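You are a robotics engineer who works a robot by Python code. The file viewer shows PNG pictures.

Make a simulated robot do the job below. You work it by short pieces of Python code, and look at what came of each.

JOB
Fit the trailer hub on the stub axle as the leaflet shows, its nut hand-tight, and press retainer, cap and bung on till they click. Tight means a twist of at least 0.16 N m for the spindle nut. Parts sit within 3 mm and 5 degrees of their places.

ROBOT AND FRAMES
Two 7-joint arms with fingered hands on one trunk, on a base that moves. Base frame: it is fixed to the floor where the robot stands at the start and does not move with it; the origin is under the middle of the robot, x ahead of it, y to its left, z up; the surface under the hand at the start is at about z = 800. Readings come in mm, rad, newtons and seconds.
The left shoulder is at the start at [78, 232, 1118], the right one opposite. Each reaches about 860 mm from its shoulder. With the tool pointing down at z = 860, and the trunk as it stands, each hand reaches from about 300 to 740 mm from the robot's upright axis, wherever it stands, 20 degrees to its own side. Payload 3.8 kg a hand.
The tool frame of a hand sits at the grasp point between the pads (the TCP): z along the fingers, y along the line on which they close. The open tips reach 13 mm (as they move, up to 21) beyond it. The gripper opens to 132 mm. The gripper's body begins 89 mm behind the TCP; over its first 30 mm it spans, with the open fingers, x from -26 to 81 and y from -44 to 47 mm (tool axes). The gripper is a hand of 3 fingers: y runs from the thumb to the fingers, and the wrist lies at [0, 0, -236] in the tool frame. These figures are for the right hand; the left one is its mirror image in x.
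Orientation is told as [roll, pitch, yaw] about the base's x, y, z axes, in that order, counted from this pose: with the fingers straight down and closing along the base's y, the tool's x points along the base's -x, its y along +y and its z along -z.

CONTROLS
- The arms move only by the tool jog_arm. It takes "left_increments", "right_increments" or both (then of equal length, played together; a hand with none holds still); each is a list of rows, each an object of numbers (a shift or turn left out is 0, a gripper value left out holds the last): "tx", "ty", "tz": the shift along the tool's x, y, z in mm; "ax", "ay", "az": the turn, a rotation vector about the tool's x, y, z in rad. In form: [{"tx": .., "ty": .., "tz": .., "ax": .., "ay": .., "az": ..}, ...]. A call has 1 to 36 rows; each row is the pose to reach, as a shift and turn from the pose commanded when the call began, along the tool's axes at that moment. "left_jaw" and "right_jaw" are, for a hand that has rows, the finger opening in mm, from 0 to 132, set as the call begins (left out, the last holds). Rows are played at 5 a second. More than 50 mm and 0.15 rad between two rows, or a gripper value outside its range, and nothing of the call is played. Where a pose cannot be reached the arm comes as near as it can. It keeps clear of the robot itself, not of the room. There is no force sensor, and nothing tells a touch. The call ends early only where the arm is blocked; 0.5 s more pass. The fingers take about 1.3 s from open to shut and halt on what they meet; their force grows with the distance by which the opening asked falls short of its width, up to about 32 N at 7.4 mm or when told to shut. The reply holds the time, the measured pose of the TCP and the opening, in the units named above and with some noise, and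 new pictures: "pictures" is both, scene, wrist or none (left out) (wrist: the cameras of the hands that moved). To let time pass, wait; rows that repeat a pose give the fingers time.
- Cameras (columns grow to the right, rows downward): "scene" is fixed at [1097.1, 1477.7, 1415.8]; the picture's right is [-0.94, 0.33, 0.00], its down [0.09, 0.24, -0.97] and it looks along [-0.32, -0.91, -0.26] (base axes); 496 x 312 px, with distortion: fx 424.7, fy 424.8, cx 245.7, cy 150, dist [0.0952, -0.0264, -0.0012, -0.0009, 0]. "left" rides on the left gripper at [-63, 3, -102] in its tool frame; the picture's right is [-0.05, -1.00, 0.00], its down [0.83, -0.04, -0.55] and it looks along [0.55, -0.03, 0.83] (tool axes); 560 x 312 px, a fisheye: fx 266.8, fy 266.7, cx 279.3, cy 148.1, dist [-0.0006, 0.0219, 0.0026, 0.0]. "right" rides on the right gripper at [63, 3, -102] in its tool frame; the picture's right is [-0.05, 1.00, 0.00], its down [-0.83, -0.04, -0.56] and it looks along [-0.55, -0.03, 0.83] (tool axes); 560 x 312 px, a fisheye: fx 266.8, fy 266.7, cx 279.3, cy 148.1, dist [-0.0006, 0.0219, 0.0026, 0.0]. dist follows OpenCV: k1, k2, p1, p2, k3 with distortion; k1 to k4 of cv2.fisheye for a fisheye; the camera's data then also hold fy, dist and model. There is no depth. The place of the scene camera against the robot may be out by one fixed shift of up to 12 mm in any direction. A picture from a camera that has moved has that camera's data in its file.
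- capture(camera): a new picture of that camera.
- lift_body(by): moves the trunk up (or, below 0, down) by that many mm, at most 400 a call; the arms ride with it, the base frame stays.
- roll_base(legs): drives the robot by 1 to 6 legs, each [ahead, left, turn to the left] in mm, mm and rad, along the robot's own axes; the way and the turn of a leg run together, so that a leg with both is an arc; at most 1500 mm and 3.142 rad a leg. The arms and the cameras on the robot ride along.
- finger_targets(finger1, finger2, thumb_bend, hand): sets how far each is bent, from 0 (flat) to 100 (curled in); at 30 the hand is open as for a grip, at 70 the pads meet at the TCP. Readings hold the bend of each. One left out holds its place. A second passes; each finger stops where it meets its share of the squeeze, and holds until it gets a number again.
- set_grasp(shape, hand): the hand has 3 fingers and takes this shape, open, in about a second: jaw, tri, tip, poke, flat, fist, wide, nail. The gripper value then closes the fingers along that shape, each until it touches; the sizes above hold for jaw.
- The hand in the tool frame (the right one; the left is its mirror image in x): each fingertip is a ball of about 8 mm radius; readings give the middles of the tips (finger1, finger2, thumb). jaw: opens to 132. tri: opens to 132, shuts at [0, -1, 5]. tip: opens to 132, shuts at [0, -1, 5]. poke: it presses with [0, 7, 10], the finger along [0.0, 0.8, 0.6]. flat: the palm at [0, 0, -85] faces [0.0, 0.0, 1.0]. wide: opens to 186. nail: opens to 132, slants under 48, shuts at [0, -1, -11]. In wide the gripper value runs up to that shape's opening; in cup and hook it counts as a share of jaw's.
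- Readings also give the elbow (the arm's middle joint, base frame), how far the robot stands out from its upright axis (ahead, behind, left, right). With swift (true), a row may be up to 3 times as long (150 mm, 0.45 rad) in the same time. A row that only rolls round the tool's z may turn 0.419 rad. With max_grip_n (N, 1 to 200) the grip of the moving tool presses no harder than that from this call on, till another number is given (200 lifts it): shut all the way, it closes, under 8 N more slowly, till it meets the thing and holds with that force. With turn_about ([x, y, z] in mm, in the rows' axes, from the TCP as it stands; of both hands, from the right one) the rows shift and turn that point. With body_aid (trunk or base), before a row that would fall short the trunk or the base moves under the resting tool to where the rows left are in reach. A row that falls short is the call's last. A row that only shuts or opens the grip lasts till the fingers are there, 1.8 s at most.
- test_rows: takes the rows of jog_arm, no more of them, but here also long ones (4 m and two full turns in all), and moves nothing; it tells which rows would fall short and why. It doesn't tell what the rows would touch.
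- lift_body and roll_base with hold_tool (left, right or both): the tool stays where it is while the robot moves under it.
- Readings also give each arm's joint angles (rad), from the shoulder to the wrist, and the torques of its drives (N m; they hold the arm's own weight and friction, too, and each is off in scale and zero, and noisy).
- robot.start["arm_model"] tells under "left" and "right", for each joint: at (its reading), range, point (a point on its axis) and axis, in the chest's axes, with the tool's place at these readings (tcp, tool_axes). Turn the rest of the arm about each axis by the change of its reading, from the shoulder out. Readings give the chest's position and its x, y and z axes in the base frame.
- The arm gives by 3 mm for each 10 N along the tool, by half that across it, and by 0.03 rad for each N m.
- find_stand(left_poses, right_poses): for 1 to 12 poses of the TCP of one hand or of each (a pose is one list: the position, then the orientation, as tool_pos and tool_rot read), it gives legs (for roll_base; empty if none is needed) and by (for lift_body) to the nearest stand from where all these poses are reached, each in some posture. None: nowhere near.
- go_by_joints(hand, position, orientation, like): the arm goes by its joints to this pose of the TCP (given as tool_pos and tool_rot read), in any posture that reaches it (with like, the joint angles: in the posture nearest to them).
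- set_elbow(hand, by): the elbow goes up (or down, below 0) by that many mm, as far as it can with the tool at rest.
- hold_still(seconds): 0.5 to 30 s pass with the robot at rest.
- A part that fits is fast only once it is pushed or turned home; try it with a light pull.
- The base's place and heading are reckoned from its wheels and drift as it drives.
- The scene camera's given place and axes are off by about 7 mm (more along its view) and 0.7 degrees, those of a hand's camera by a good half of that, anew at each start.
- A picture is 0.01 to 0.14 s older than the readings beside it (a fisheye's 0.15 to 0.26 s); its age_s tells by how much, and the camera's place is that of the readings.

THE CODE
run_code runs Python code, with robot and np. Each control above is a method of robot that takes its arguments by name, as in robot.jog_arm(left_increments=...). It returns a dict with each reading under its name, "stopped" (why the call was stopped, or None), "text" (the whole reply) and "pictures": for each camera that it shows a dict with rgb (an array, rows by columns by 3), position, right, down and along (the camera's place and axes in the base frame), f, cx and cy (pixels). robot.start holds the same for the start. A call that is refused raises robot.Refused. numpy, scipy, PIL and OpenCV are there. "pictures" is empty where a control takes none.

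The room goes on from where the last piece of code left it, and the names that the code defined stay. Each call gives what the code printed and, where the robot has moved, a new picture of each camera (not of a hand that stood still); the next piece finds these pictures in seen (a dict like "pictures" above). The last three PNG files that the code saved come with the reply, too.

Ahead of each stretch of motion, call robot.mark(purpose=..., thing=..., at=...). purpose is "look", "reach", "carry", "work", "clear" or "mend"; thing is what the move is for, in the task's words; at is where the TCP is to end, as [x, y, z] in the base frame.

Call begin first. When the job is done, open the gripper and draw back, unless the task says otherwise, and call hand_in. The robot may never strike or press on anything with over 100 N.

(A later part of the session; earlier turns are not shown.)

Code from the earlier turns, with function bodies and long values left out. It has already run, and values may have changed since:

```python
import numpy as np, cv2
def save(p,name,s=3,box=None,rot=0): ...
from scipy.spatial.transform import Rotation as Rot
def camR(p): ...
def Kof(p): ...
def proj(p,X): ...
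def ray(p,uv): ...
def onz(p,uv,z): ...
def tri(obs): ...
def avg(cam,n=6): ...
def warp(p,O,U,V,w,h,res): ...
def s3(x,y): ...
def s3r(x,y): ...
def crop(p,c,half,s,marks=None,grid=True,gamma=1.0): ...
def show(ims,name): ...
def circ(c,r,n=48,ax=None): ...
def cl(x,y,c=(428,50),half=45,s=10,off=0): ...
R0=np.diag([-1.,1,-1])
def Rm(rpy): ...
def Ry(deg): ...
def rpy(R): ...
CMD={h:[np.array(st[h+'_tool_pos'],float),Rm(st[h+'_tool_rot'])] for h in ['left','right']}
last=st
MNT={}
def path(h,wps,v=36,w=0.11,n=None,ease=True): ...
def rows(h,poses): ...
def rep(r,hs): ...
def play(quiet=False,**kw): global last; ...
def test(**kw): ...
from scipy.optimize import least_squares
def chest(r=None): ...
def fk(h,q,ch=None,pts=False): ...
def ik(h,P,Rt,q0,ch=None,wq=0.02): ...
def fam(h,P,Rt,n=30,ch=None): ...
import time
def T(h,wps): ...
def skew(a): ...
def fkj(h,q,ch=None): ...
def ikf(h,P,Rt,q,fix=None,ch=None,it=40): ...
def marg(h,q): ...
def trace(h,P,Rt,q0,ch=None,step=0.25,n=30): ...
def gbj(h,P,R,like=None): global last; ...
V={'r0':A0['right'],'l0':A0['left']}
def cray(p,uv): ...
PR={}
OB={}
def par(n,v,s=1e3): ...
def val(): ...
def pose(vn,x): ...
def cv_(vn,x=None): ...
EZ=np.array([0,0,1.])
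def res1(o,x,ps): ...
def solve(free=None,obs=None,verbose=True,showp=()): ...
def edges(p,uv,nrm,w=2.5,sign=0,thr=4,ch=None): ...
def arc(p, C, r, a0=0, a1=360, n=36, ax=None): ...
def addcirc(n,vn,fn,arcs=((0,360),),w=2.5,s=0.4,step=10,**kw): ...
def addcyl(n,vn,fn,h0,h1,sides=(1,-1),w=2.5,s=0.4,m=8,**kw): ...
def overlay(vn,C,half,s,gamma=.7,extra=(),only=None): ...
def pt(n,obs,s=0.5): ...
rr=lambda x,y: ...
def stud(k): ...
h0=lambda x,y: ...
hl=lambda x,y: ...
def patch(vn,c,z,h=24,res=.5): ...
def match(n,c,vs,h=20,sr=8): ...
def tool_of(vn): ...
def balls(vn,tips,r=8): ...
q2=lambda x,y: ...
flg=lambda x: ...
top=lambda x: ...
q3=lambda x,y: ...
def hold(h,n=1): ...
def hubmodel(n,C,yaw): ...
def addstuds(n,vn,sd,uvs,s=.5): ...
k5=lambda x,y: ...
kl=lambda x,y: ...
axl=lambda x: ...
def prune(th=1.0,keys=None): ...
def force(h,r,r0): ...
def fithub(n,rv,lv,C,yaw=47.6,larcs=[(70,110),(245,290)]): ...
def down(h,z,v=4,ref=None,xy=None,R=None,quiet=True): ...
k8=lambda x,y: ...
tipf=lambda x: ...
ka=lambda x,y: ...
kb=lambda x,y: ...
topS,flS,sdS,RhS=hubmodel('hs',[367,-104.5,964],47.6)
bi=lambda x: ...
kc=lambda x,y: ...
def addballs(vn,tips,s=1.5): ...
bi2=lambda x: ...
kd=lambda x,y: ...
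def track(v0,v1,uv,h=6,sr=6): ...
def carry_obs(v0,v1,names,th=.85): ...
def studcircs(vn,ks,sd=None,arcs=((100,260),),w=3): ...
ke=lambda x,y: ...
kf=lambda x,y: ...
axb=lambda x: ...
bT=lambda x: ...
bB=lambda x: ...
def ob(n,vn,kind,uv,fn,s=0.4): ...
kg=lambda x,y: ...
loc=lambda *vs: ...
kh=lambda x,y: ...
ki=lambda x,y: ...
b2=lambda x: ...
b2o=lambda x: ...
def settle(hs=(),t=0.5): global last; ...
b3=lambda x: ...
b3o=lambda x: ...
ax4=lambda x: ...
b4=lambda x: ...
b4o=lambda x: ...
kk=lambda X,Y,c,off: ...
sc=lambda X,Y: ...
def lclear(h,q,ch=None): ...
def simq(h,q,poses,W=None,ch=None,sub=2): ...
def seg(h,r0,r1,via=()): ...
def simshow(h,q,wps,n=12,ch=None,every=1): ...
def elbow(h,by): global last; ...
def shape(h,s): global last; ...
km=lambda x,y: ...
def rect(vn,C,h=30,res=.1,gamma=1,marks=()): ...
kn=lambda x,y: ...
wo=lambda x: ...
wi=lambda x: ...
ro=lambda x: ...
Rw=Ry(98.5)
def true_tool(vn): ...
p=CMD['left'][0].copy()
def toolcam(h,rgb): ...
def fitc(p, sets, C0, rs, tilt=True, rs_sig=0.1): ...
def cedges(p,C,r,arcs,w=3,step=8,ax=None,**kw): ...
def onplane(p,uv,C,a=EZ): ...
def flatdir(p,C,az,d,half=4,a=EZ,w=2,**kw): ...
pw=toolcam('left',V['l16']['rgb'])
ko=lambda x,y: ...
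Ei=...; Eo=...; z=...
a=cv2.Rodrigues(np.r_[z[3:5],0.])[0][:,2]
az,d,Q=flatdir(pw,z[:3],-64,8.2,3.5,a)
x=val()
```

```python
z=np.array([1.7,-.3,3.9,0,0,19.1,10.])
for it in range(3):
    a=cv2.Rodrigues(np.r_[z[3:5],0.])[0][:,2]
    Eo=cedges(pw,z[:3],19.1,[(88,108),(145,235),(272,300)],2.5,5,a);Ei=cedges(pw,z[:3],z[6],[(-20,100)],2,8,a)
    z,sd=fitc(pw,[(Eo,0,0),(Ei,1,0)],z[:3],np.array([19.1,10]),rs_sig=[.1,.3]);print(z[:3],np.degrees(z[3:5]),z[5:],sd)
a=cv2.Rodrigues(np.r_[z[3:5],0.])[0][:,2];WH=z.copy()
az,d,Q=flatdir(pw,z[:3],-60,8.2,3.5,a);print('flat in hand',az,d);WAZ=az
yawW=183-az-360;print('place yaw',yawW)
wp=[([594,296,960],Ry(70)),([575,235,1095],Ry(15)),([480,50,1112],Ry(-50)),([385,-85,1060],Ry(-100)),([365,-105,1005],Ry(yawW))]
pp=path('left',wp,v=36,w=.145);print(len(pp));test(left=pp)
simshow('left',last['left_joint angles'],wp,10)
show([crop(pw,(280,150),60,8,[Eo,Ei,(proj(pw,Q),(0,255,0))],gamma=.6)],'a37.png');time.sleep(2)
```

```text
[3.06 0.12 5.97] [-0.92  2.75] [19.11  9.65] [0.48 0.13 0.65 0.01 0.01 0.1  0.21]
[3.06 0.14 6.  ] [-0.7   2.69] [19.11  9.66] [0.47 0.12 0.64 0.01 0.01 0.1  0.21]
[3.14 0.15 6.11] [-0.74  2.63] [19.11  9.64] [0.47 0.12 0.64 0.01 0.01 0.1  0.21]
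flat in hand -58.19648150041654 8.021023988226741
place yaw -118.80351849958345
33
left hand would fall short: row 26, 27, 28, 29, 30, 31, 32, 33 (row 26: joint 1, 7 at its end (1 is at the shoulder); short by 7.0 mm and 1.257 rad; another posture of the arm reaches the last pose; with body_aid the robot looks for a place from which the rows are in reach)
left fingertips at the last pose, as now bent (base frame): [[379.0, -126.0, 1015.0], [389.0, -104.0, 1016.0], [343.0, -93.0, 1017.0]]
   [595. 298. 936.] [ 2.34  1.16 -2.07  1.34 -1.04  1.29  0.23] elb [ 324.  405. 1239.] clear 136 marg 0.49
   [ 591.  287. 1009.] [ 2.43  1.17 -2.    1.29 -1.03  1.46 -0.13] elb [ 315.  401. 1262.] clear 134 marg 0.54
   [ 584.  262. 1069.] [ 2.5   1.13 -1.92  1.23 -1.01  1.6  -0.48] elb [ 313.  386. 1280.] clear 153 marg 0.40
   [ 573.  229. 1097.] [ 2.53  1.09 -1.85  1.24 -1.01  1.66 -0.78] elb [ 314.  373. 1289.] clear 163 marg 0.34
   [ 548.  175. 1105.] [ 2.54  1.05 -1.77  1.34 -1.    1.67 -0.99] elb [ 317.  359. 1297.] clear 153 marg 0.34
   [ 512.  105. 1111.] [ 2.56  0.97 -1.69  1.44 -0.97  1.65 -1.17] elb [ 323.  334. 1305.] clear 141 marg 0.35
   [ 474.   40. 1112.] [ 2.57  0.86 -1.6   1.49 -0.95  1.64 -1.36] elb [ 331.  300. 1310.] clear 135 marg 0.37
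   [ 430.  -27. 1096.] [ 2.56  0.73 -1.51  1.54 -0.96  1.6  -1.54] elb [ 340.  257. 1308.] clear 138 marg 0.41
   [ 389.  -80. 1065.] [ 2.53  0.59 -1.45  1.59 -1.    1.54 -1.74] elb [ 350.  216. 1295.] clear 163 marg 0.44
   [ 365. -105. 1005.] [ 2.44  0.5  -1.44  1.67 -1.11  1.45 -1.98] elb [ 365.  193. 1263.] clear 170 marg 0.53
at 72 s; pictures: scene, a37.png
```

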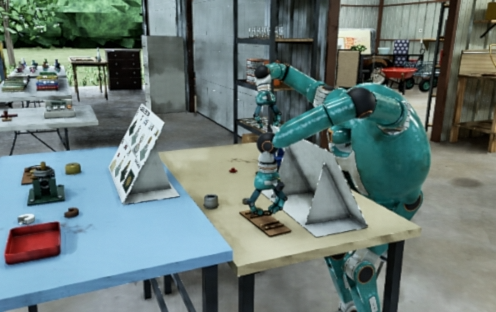

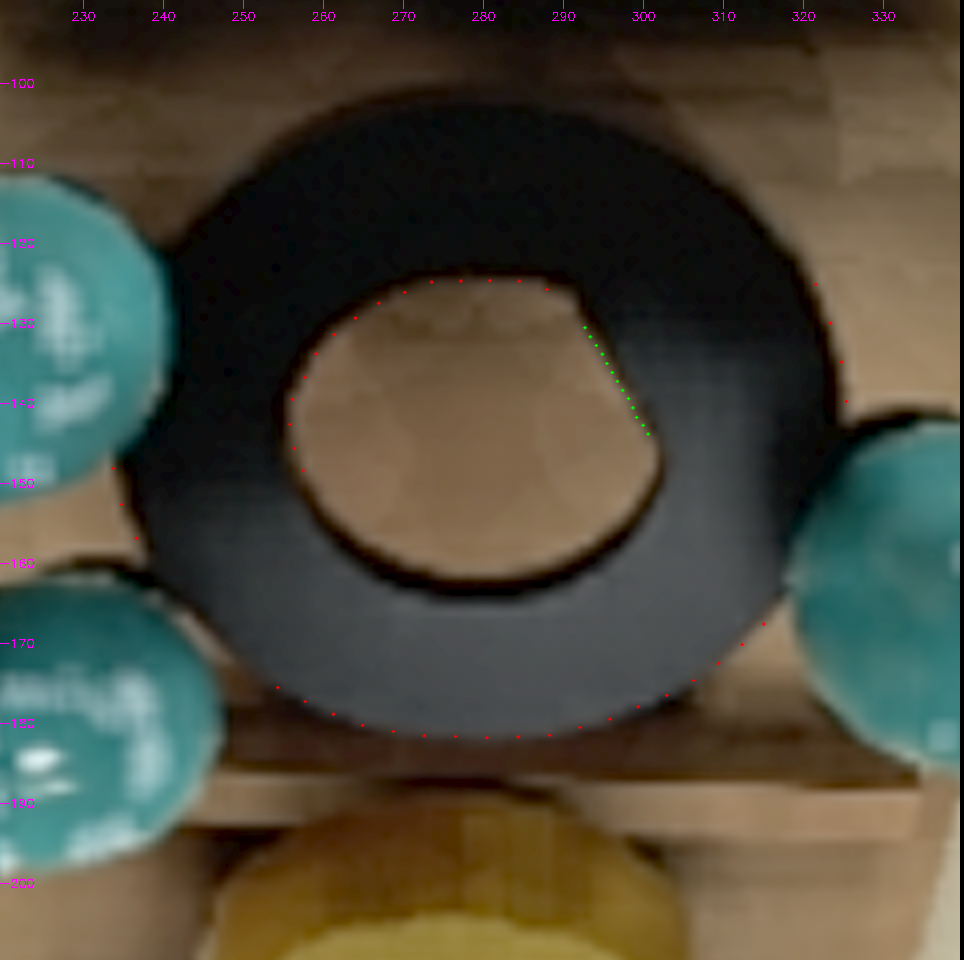

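```python
def rows(h,poses):
    p0,Rc=CMD[h];out=[];prev=np.zeros(3)
    for p,R in poses:
        t=Rc.T@(p-p0);a=Rot.from_matrix(Rc.T@R).as_rotvec();n=np.linalg.norm(a)
        if n>1e-6: a=min([a*(1+2*np.pi*k/n) for k in(-1,0,1)],key=lambda b:np.linalg.norm(b-prev))
        prev=a
        out.append(dict(tx=float(t[0]),ty=float(t[1]),tz=float(t[2]),ax=float(a[0]),ay=float(a[1]),az=float(a[2])))
    return out
Rz=lambda d: Rot.from_rotvec([0,0,np.radians(d)]).as_matrix()
TIP=val()['tip'].copy();print(TIP)
Hw=Rz(yawW)@Rot.from_rotvec([-WH[3]*.7,-WH[4]*.7,0]).as_matrix()   # hand frame -> base
Pw=TIP+[0,0,12]-Hw@WH[:3];print(Pw)
wp=[([594,296,960],Ry(70)),([575,235,1095],Ry(15)),([480,50,1112],Ry(-50)),([385,-85,1060],Ry(-100)),(Pw,Hw@R0)]
pp=path('left',wp,v=36,w=.135);print(len(pp));r=test(left=pp)
if 'every row' in r['text']:
    play(left=pp,quiet=True);settle(['left'])
    V['l17']=avg('left',6);V['r22']=avg('right',6)
    show([overlay('l17',(280,120),100,5,.6,[TIP]),overlay('r22',TIP,50,10,.7,[TIP])],'a38.png');time.sleep(2)
```

```text
[ 364.68 -105.07  985.18]
[ 366.02 -102.44  990.97]
36
every row is in reach
left fingertips at the last pose, as now bent (base frame): [[380.0, -123.0, 1002.0], [390.0, -101.0, 1002.0], [344.0, -90.0, 1003.0]]
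left pos [ 365.8 -101.7  990.5] err [-0.22  0.74 -0.47] rpy° [   0.46   -1.95 -118.66] w 28.1 bend [66.0, 68.0, 48.0]
   q [2.4, 0.525, -1.45, 1.717, -1.138, 1.403, -1.972] tq [14.16, 4.95, 4.99, -1.91, -0.03, -0.03, -0.03] elb [370.5, 203.8, 1256.9]
   t 79.7 stopped None chest [33.4, 0.4, 1101.9]
at 80 s; pictures: scene, left
```

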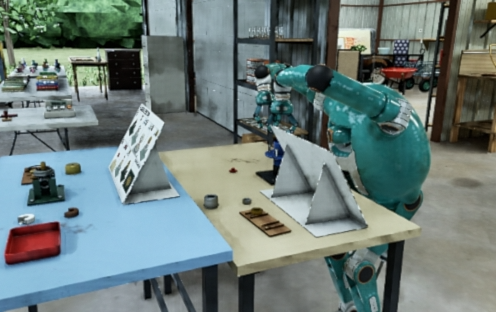

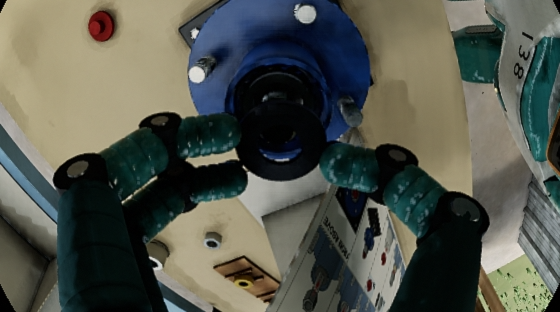

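```python
show([overlay('l17',(280,100),100,6,.5,[TIP]+[sdS(k)(val()) for k in range(4)]),overlay('r22',(277,190),60,10,.7,[TIP]+[sdS(k)(val()) for k in range(4)])],'a39.png');time.sleep(2.5)
```

```text
at 80 s; pictures: none, as the robot has not moved
```

View /workdir/runs/start0/a39.png

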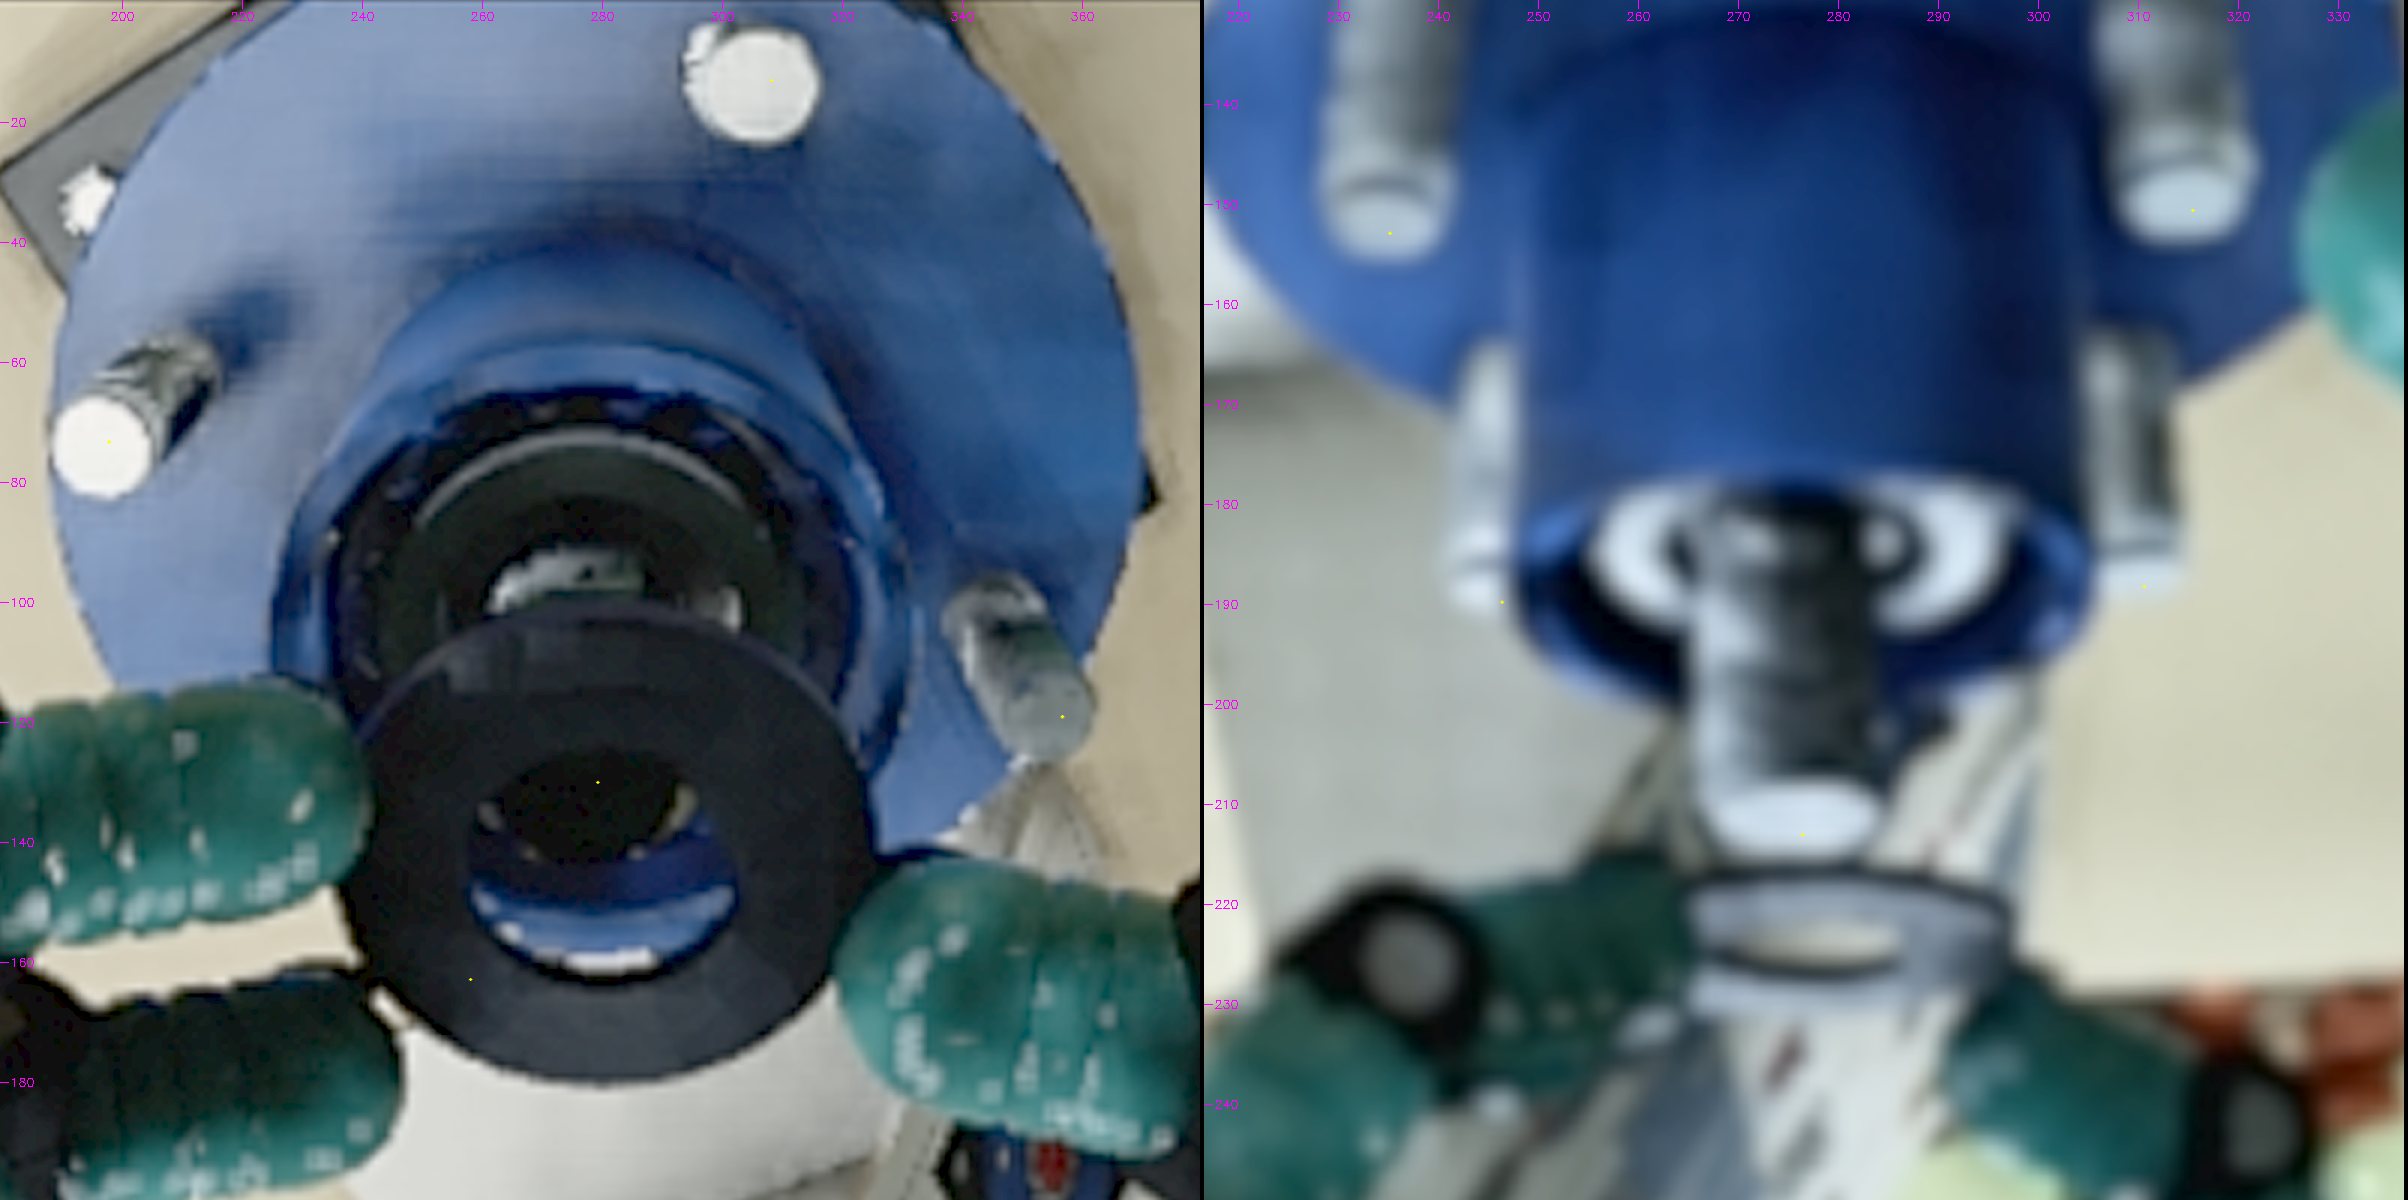

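```python
def drop(*pre):
    for k in [k for k in OB if k.split('@')[0] in pre]: del OB[k]
drop('b2','b2o','b3','b3o','b4','b4o','bT','bB')
for k in ['bb','bbt','hb','b2','b3','b4','b4t']: PR.pop(k,None)
for k in loc('r17','r18','l7','l8','l9','l10'): del OB[k]
OB.pop('tipc@r20');OB.pop('hsf@r20')
for k in [k for k in PR if k.startswith('v_') and not loc(k[2:])]: del PR[k]
kp=lambda x,y: cl(x,y,(280,100),100,6);kq=lambda x,y: cl(x,y,(277,190),60,10,1204)
addstuds('hs','l17',sdS,[kp(102,446),kp(761,86),kp(1048,719)],.4);addstuds('hs','r22',sdS,[kq(1387,226),kq(2180,204),kq(1490,592),kq(2135,576)],.5)
ob('tip','r22','pt',kq(1792,818),lambda x:x['tip'],.3)
solve(['v_l17','v_r22'],loc('l17','r22'),False)
addcirc('hsf','l17',flS,[(30,50),(65,115),(265,320)],s=.3,w=3)
ob('tipc','l17','circ',[kp(498,808),kp(535,848),kp(632,846),kp(675,797)],tipf,.6)
par('w1',TIP+[0,0,12]);par('w1t',[0,0],.04);aw=lambda x: cv2.Rodrigues(np.r_[x['w1t'],0.])[0][:,2];w1=lambda x:(x['w1'],x['rwo'],aw(x))
ob('w1','l17','circ',[kp(338,890),kp(604,1085),kp(875,830),kp(600,618),kp(450,1038),kp(780,1030)],w1,.5)
ob('w1','r22','circ',[kq(2012,935),kq(1820,885),kq(1950,900),kq(1810,1022)],w1,.6)
par('rwi',9.8,.3);w1i=lambda x:(x['w1'],x['rwi'],aw(x))
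ob('w1i','r22','circ',[kq(1716,945),kq(1810,918),kq(1810,981)],w1i,.6)
solve(['w1','w1t','v_l17','v_r22'],loc('l17','r22'),False)
addcirc('w1','l17',w1,[(88,108),(145,235),(272,290)],s=.25,w=2,step=5)
solve(verbose=False,showp=['w1','w1t','tip','hs','he_l','he_r','rwo','zt','v_l17','v_r22'])
x=val();print('offset',x['w1']-x['tip'],np.degrees(x['w1t']));P,Rt=true_tool('l17');print(P,np.degrees(rpy(Rt)),'in hand',R0@Rt.T@(x['w1']-P))
show([overlay('l17',(280,110),85,6,.5),overlay('r22',(277,205),40,12,.7)],'a40.png');time.sleep(2)
```

```text
w1 [ 363.66 -104.07  998.1 ] +- [0.37 0.56 0.74]
w1t [-0.01 -0.01] +- [0.02 0.01]
tip [ 364.8  -105.04  985.11] +- [0.28 0.3  0.6 ]
hs [ 364.45 -104.9   963.43] +- [0.33 0.38 0.76]
he_l [ 0.16 -2.15  3.03 -1.89  1.81  1.51] +- [0.72 0.75 0.86 2.23 2.17 2.23]
he_r [ 2.95 -1.5   0.28 -6.83  4.33  4.1 ] +- [0.5  0.54 0.71 2.08 1.84 1.84]
rwo [19.04] +- [0.11]
zt [802.3] +- [0.67]
v_l17 [ 0.58  0.25 -0.14  1.38  0.17 -1.83] +- [0.77 0.74 0.74 3.18 2.92 3.06]
v_r22 [ 0.12  0.3  -0.6  -0.91  0.84 -1.69] +- [0.8  0.82 0.97 3.04 3.01 3.25]
offset [-1.14  0.98 12.98] [-0.64 -0.47]
[ 365.8  -101.3   990.86] [   0.34   -2.02 -118.62] in hand [ 3.71 -0.52  7.11]
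at 80 s; pictures: a40.png
```

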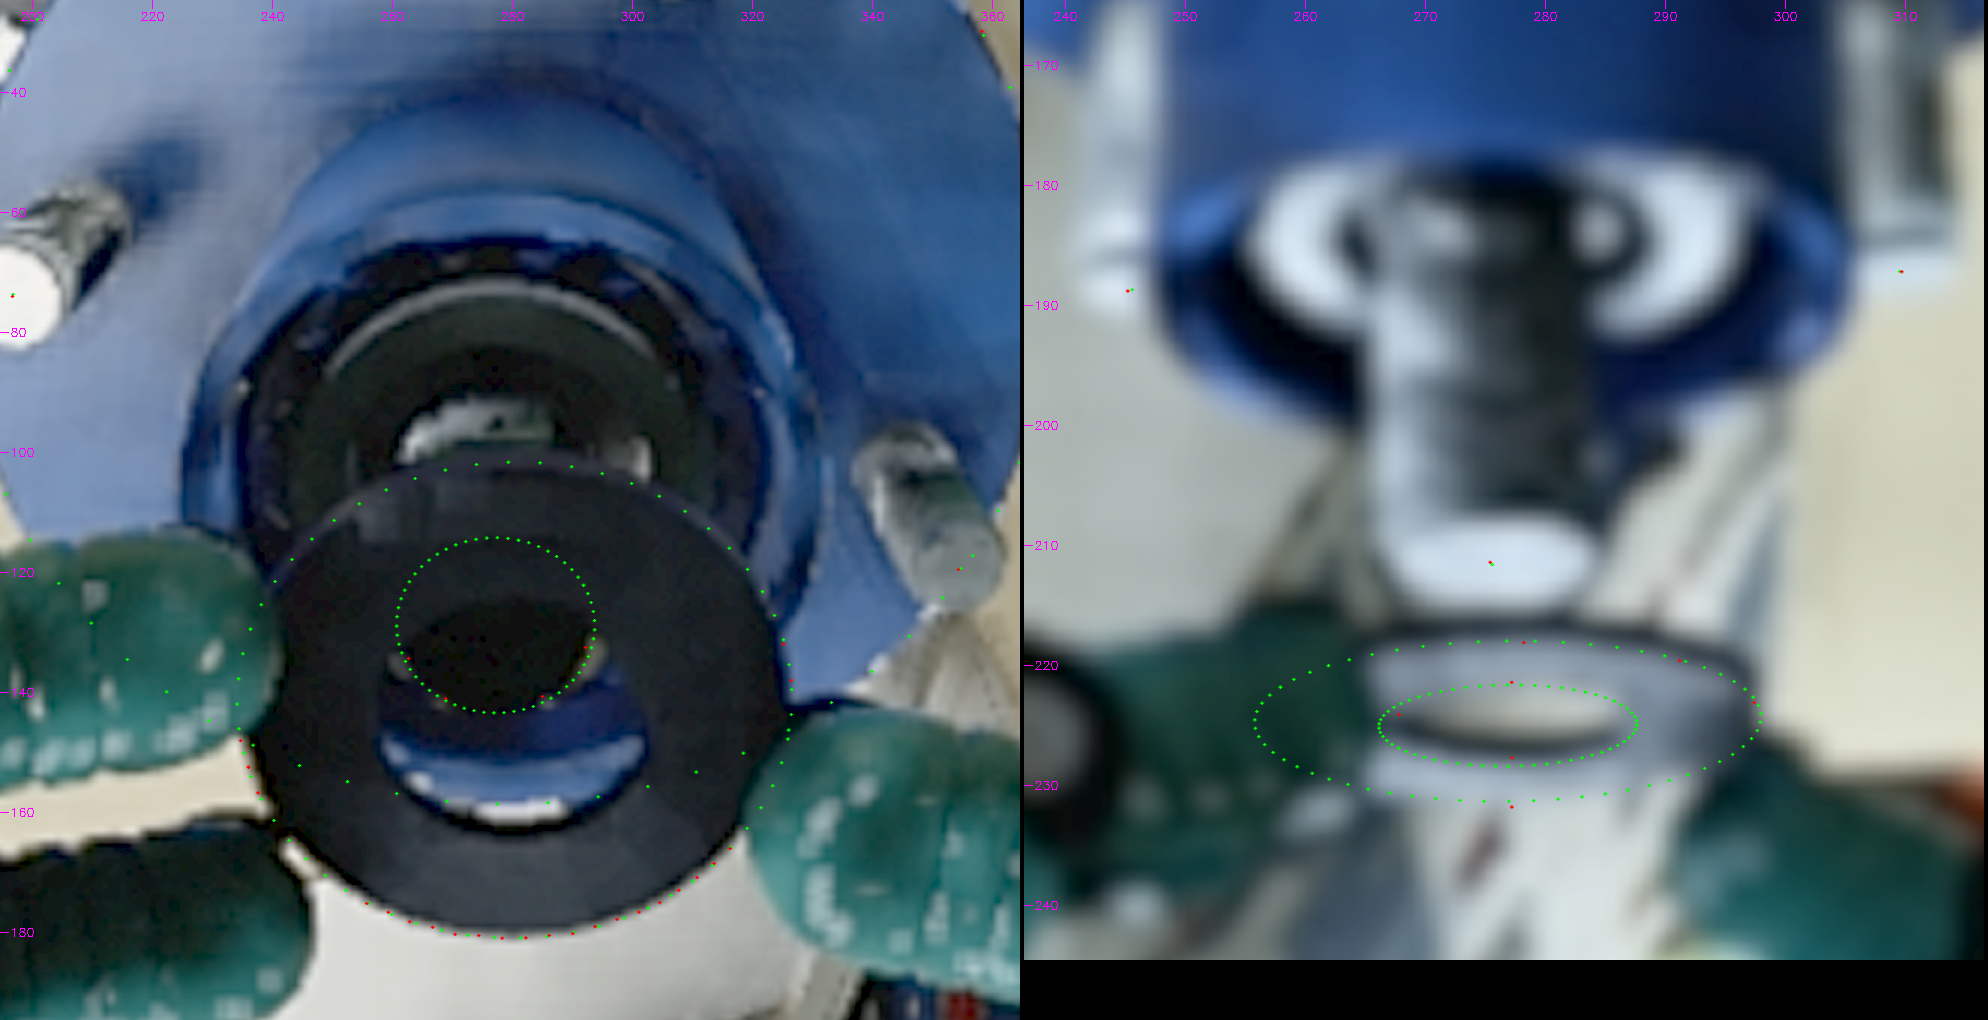

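```python
r_free=last;p=CMD['left'][0]+[.6,-1.0,-12.5]
play(left=path('left',[(p+[0,0,7],None),(p,None)],v=4),quiet=True);settle(['left']);print(force('left',last,r_free))
V['l18']=avg('left',10);V['r23']=avg('right',6)
show([crop(V['l18'],(280,140),55,9,gamma=.45),crop(V['r23'],(277,205),40,12,gamma=.7)],'a41.png');time.sleep(2)
```

```text
left pos [ 367.5 -103.   978.5] err [0.88 0.44 0.03] rpy° [   0.46   -1.95 -118.66] w 27.9 bend [66.0, 68.0, 48.0]
   q [2.382, 0.515, -1.463, 1.724, -1.159, 1.386, -1.963] tq [14.56, 4.65, 5.14, -1.61, 0.06, -0.02, -0.01] elb [372.4, 201.1, 1249.0]
   t 81.3 stopped None chest [33.5, 0.4, 1101.9]
[ 0.51 -0.08 -0.35]
at 81 s; pictures: scene, left, a41.png
```

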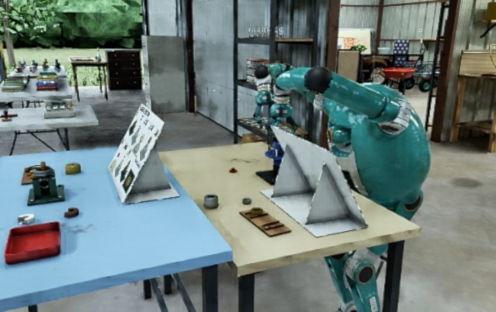

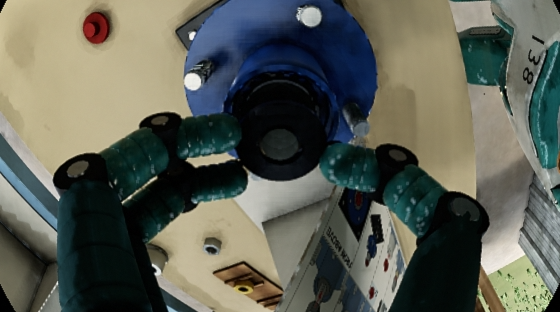

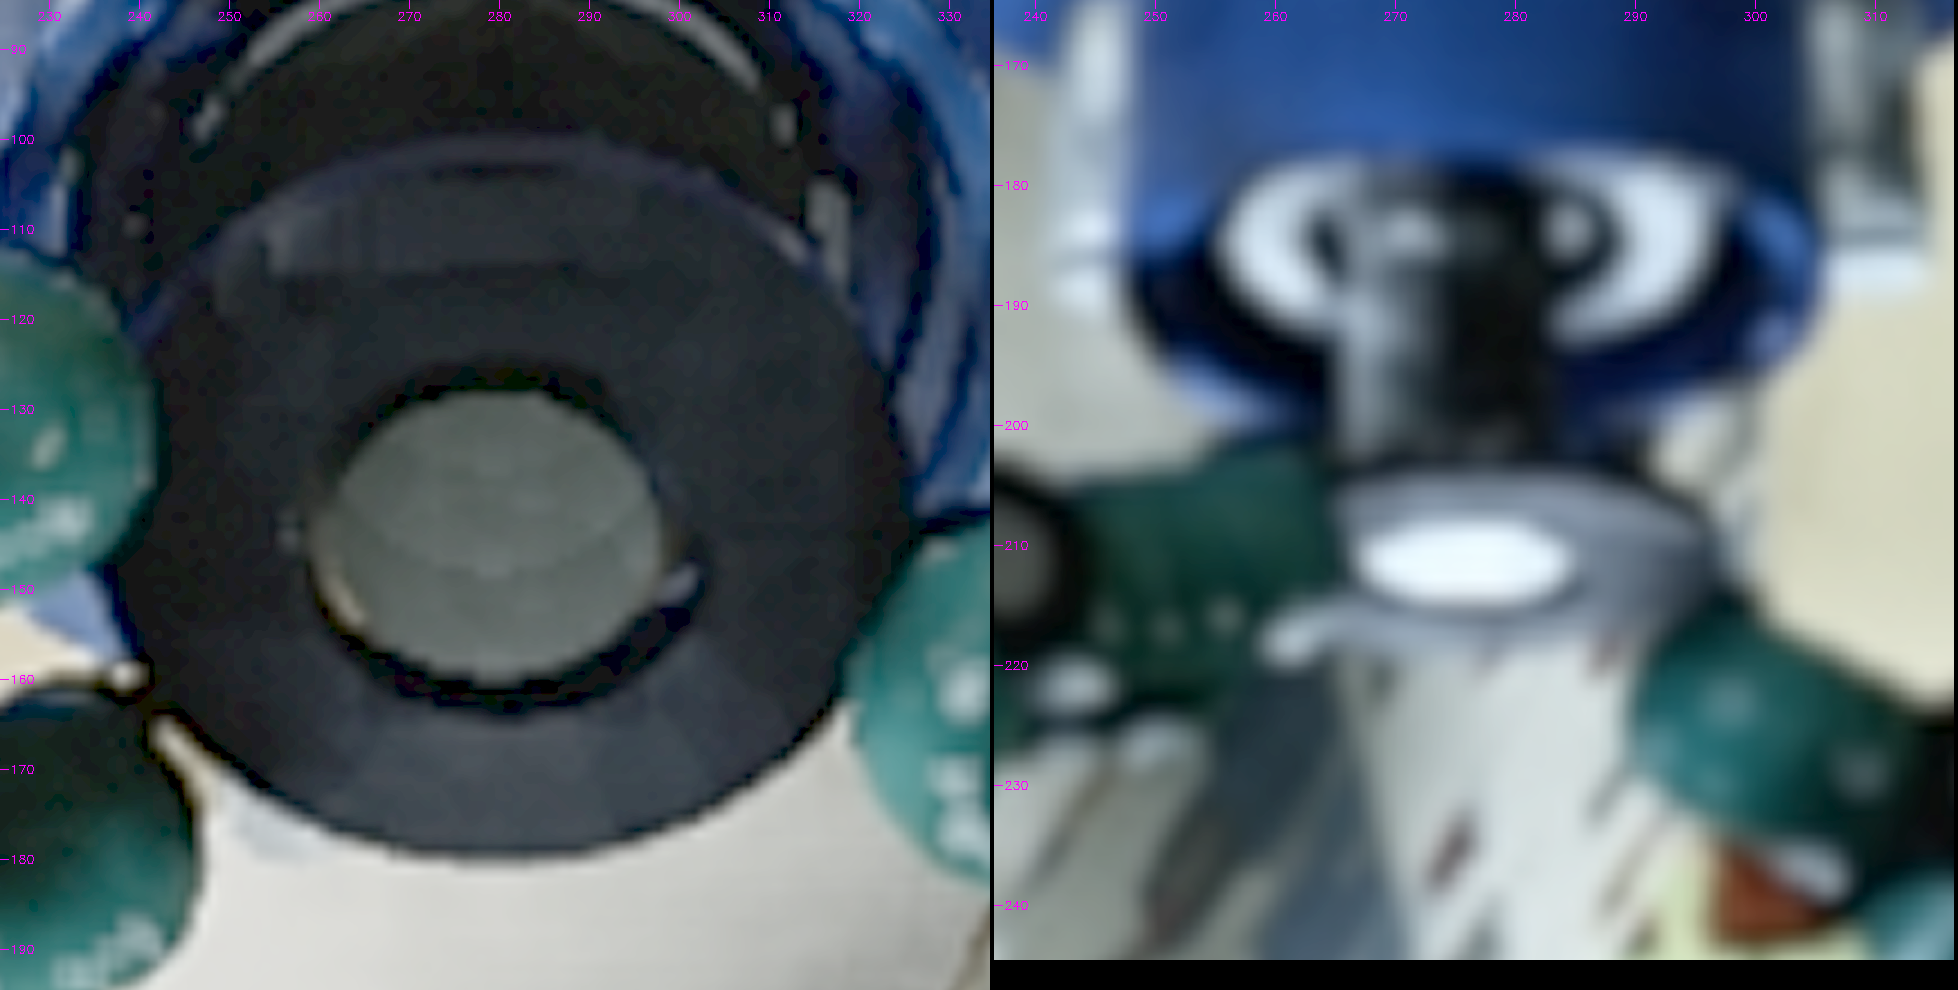

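```python
F,e=down('left',971.5,2,r_free)
V['l19']=avg('left',8);V['r24']=avg('right',6)
show([crop(V['l19'],(280,140),55,8,gamma=.45),crop(V['r24'],(277,205),40,10,gamma=.7)],'a42.png');time.sleep(2)
```

```text
z 971.5 err [0.78 0.84 1.3 ] F [0.2 0.  0.9] w 27.9 rpy [   0.4   -1.8 -118.7]
at 82 s; pictures: scene, left, a42.png
```

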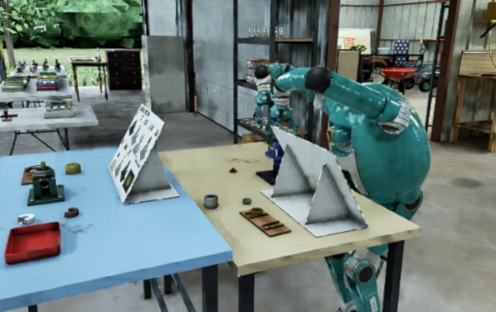

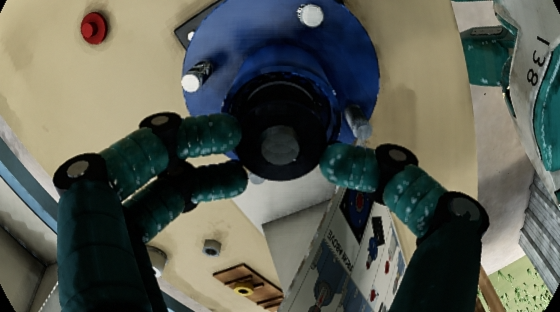

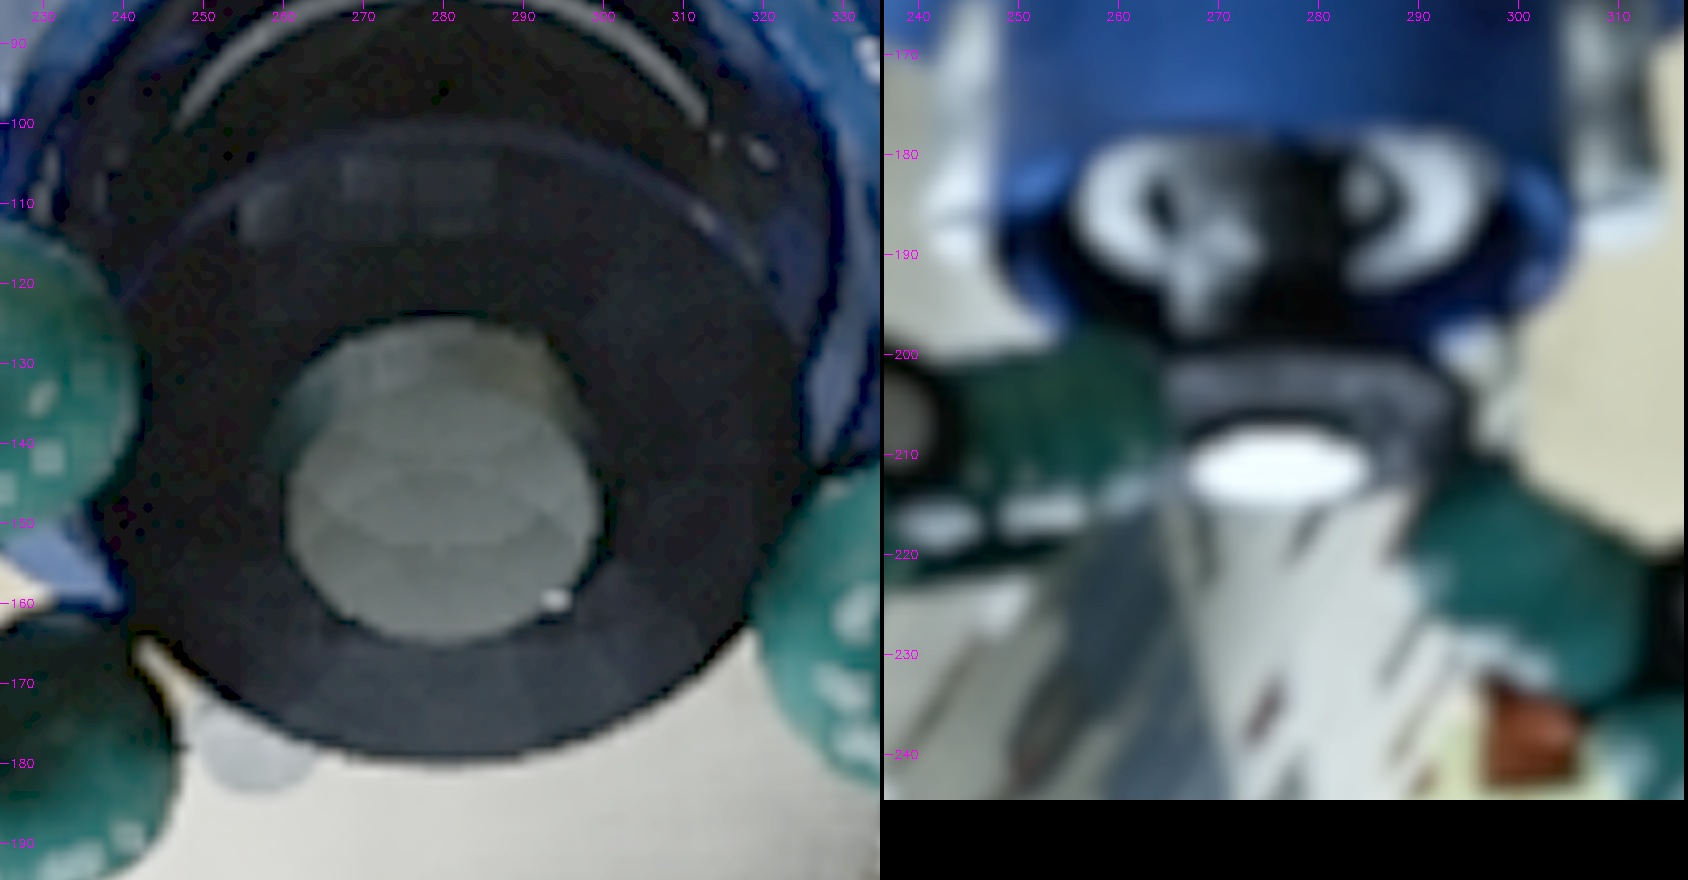

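```python
F,e=down('left',961,2.5,r_free)
settle(['left']);print(force('left',last,r_free),last['left_fingertips'])
V['l20']=avg('left',8);V['r25']=avg('right',6)
show([crop(V['l20'],(280,140),55,8,gamma=.45),crop(V['r25'],(277,200),40,10,gamma=.7)],'a43.png');time.sleep(2)
```

```text
z 961.0 err [-0.42  0.34  0.7 ] F [ 1.1 -0.6  0.9] w 27.9 rpy [   0.3   -1.9 -118.6] 
left pos [ 366.3 -103.1  961.7] err [-0.32  0.34  0.7 ] rpy° [   0.29   -2.06 -118.6 ] w 27.9 bend [66.0, 68.0, 48.0]
   q [2.367, 0.508, -1.496, 1.738, -1.18, 1.346, -1.957] tq [14.24, 4.39, 5.09, -1.64, 0.0, 0.04, -0.01] elb [375.6, 200.7, 1243.5]
   t 84.6 stopped None chest [32.8, -0.2, 1102.7]
[ 0.29 -0.22  0.13] [[-11.3, 21.9, -11.2], [11.6, 20.5, -11.1], [0.4, -25.9, -11.2]]
at 85 s; pictures: scene, left, a43.png
```

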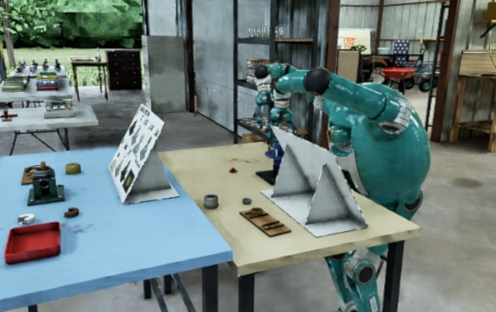

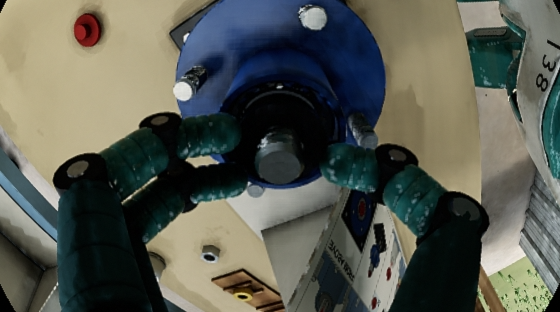

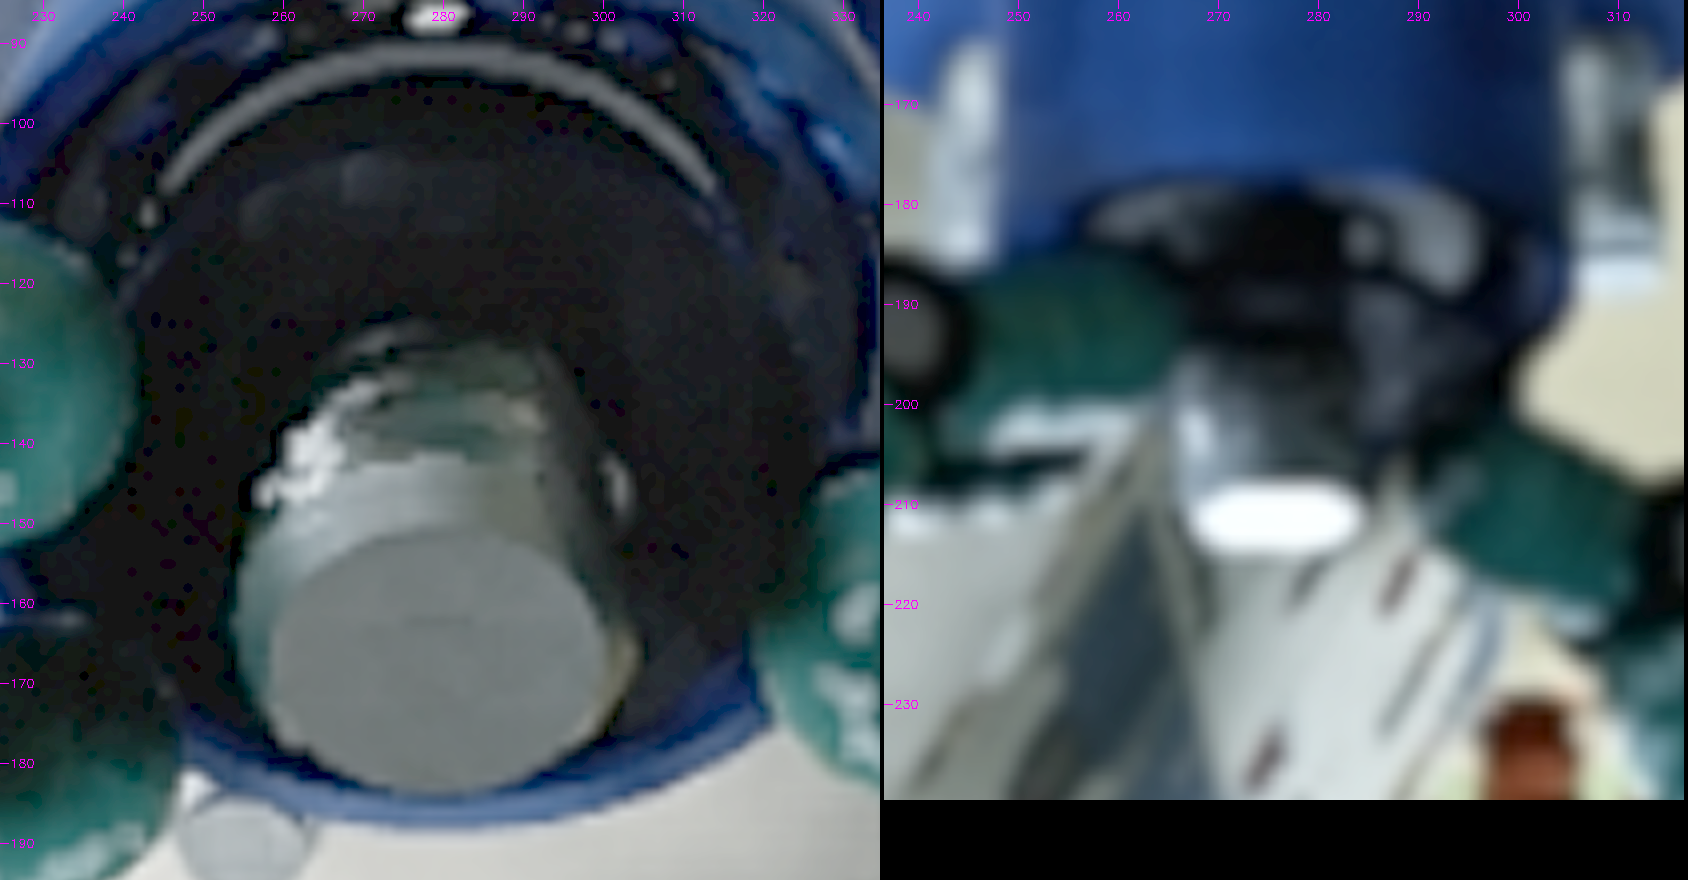

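```python
robot.mark(purpose='clear',thing='washer',at=[366,-103,1010])
play(left=hold('left',2),left_jaw=47,quiet=True);print(last['left_width'])
play(left=path('left',[(CMD['left'][0]+[0,0,45],None)],v=16),quiet=True);settle(['left'])
V['l21']=avg('left',8);V['r26']=avg('right',6)
x=val();ex=[circ([*x['tip'][:2],957.3],19.05)]
show([overlay('l21',(280,100),70,7,.5,ex),overlay('r26',(277,195),40,12,.7,ex)],'a44.png');time.sleep(2)
```

```text
47.8
left pos [ 366.2 -104.1 1005.9] err [-0.42 -0.66 -0.1 ] rpy° [   0.4    -1.83 -118.6 ] w 47.9 bend [59.0, 59.0, 42.0]
   q [2.416, 0.525, -1.435, 1.695, -1.115, 1.428, -1.984] tq [13.83, 4.25, 4.72, -1.74, -0.02, -0.01, -0.01] elb [363.9, 205.6, 1260.9]
   t 87.4 stopped None chest [32.8, -0.2, 1102.7]
at 87 s; pictures: scene, left, a44.png
```

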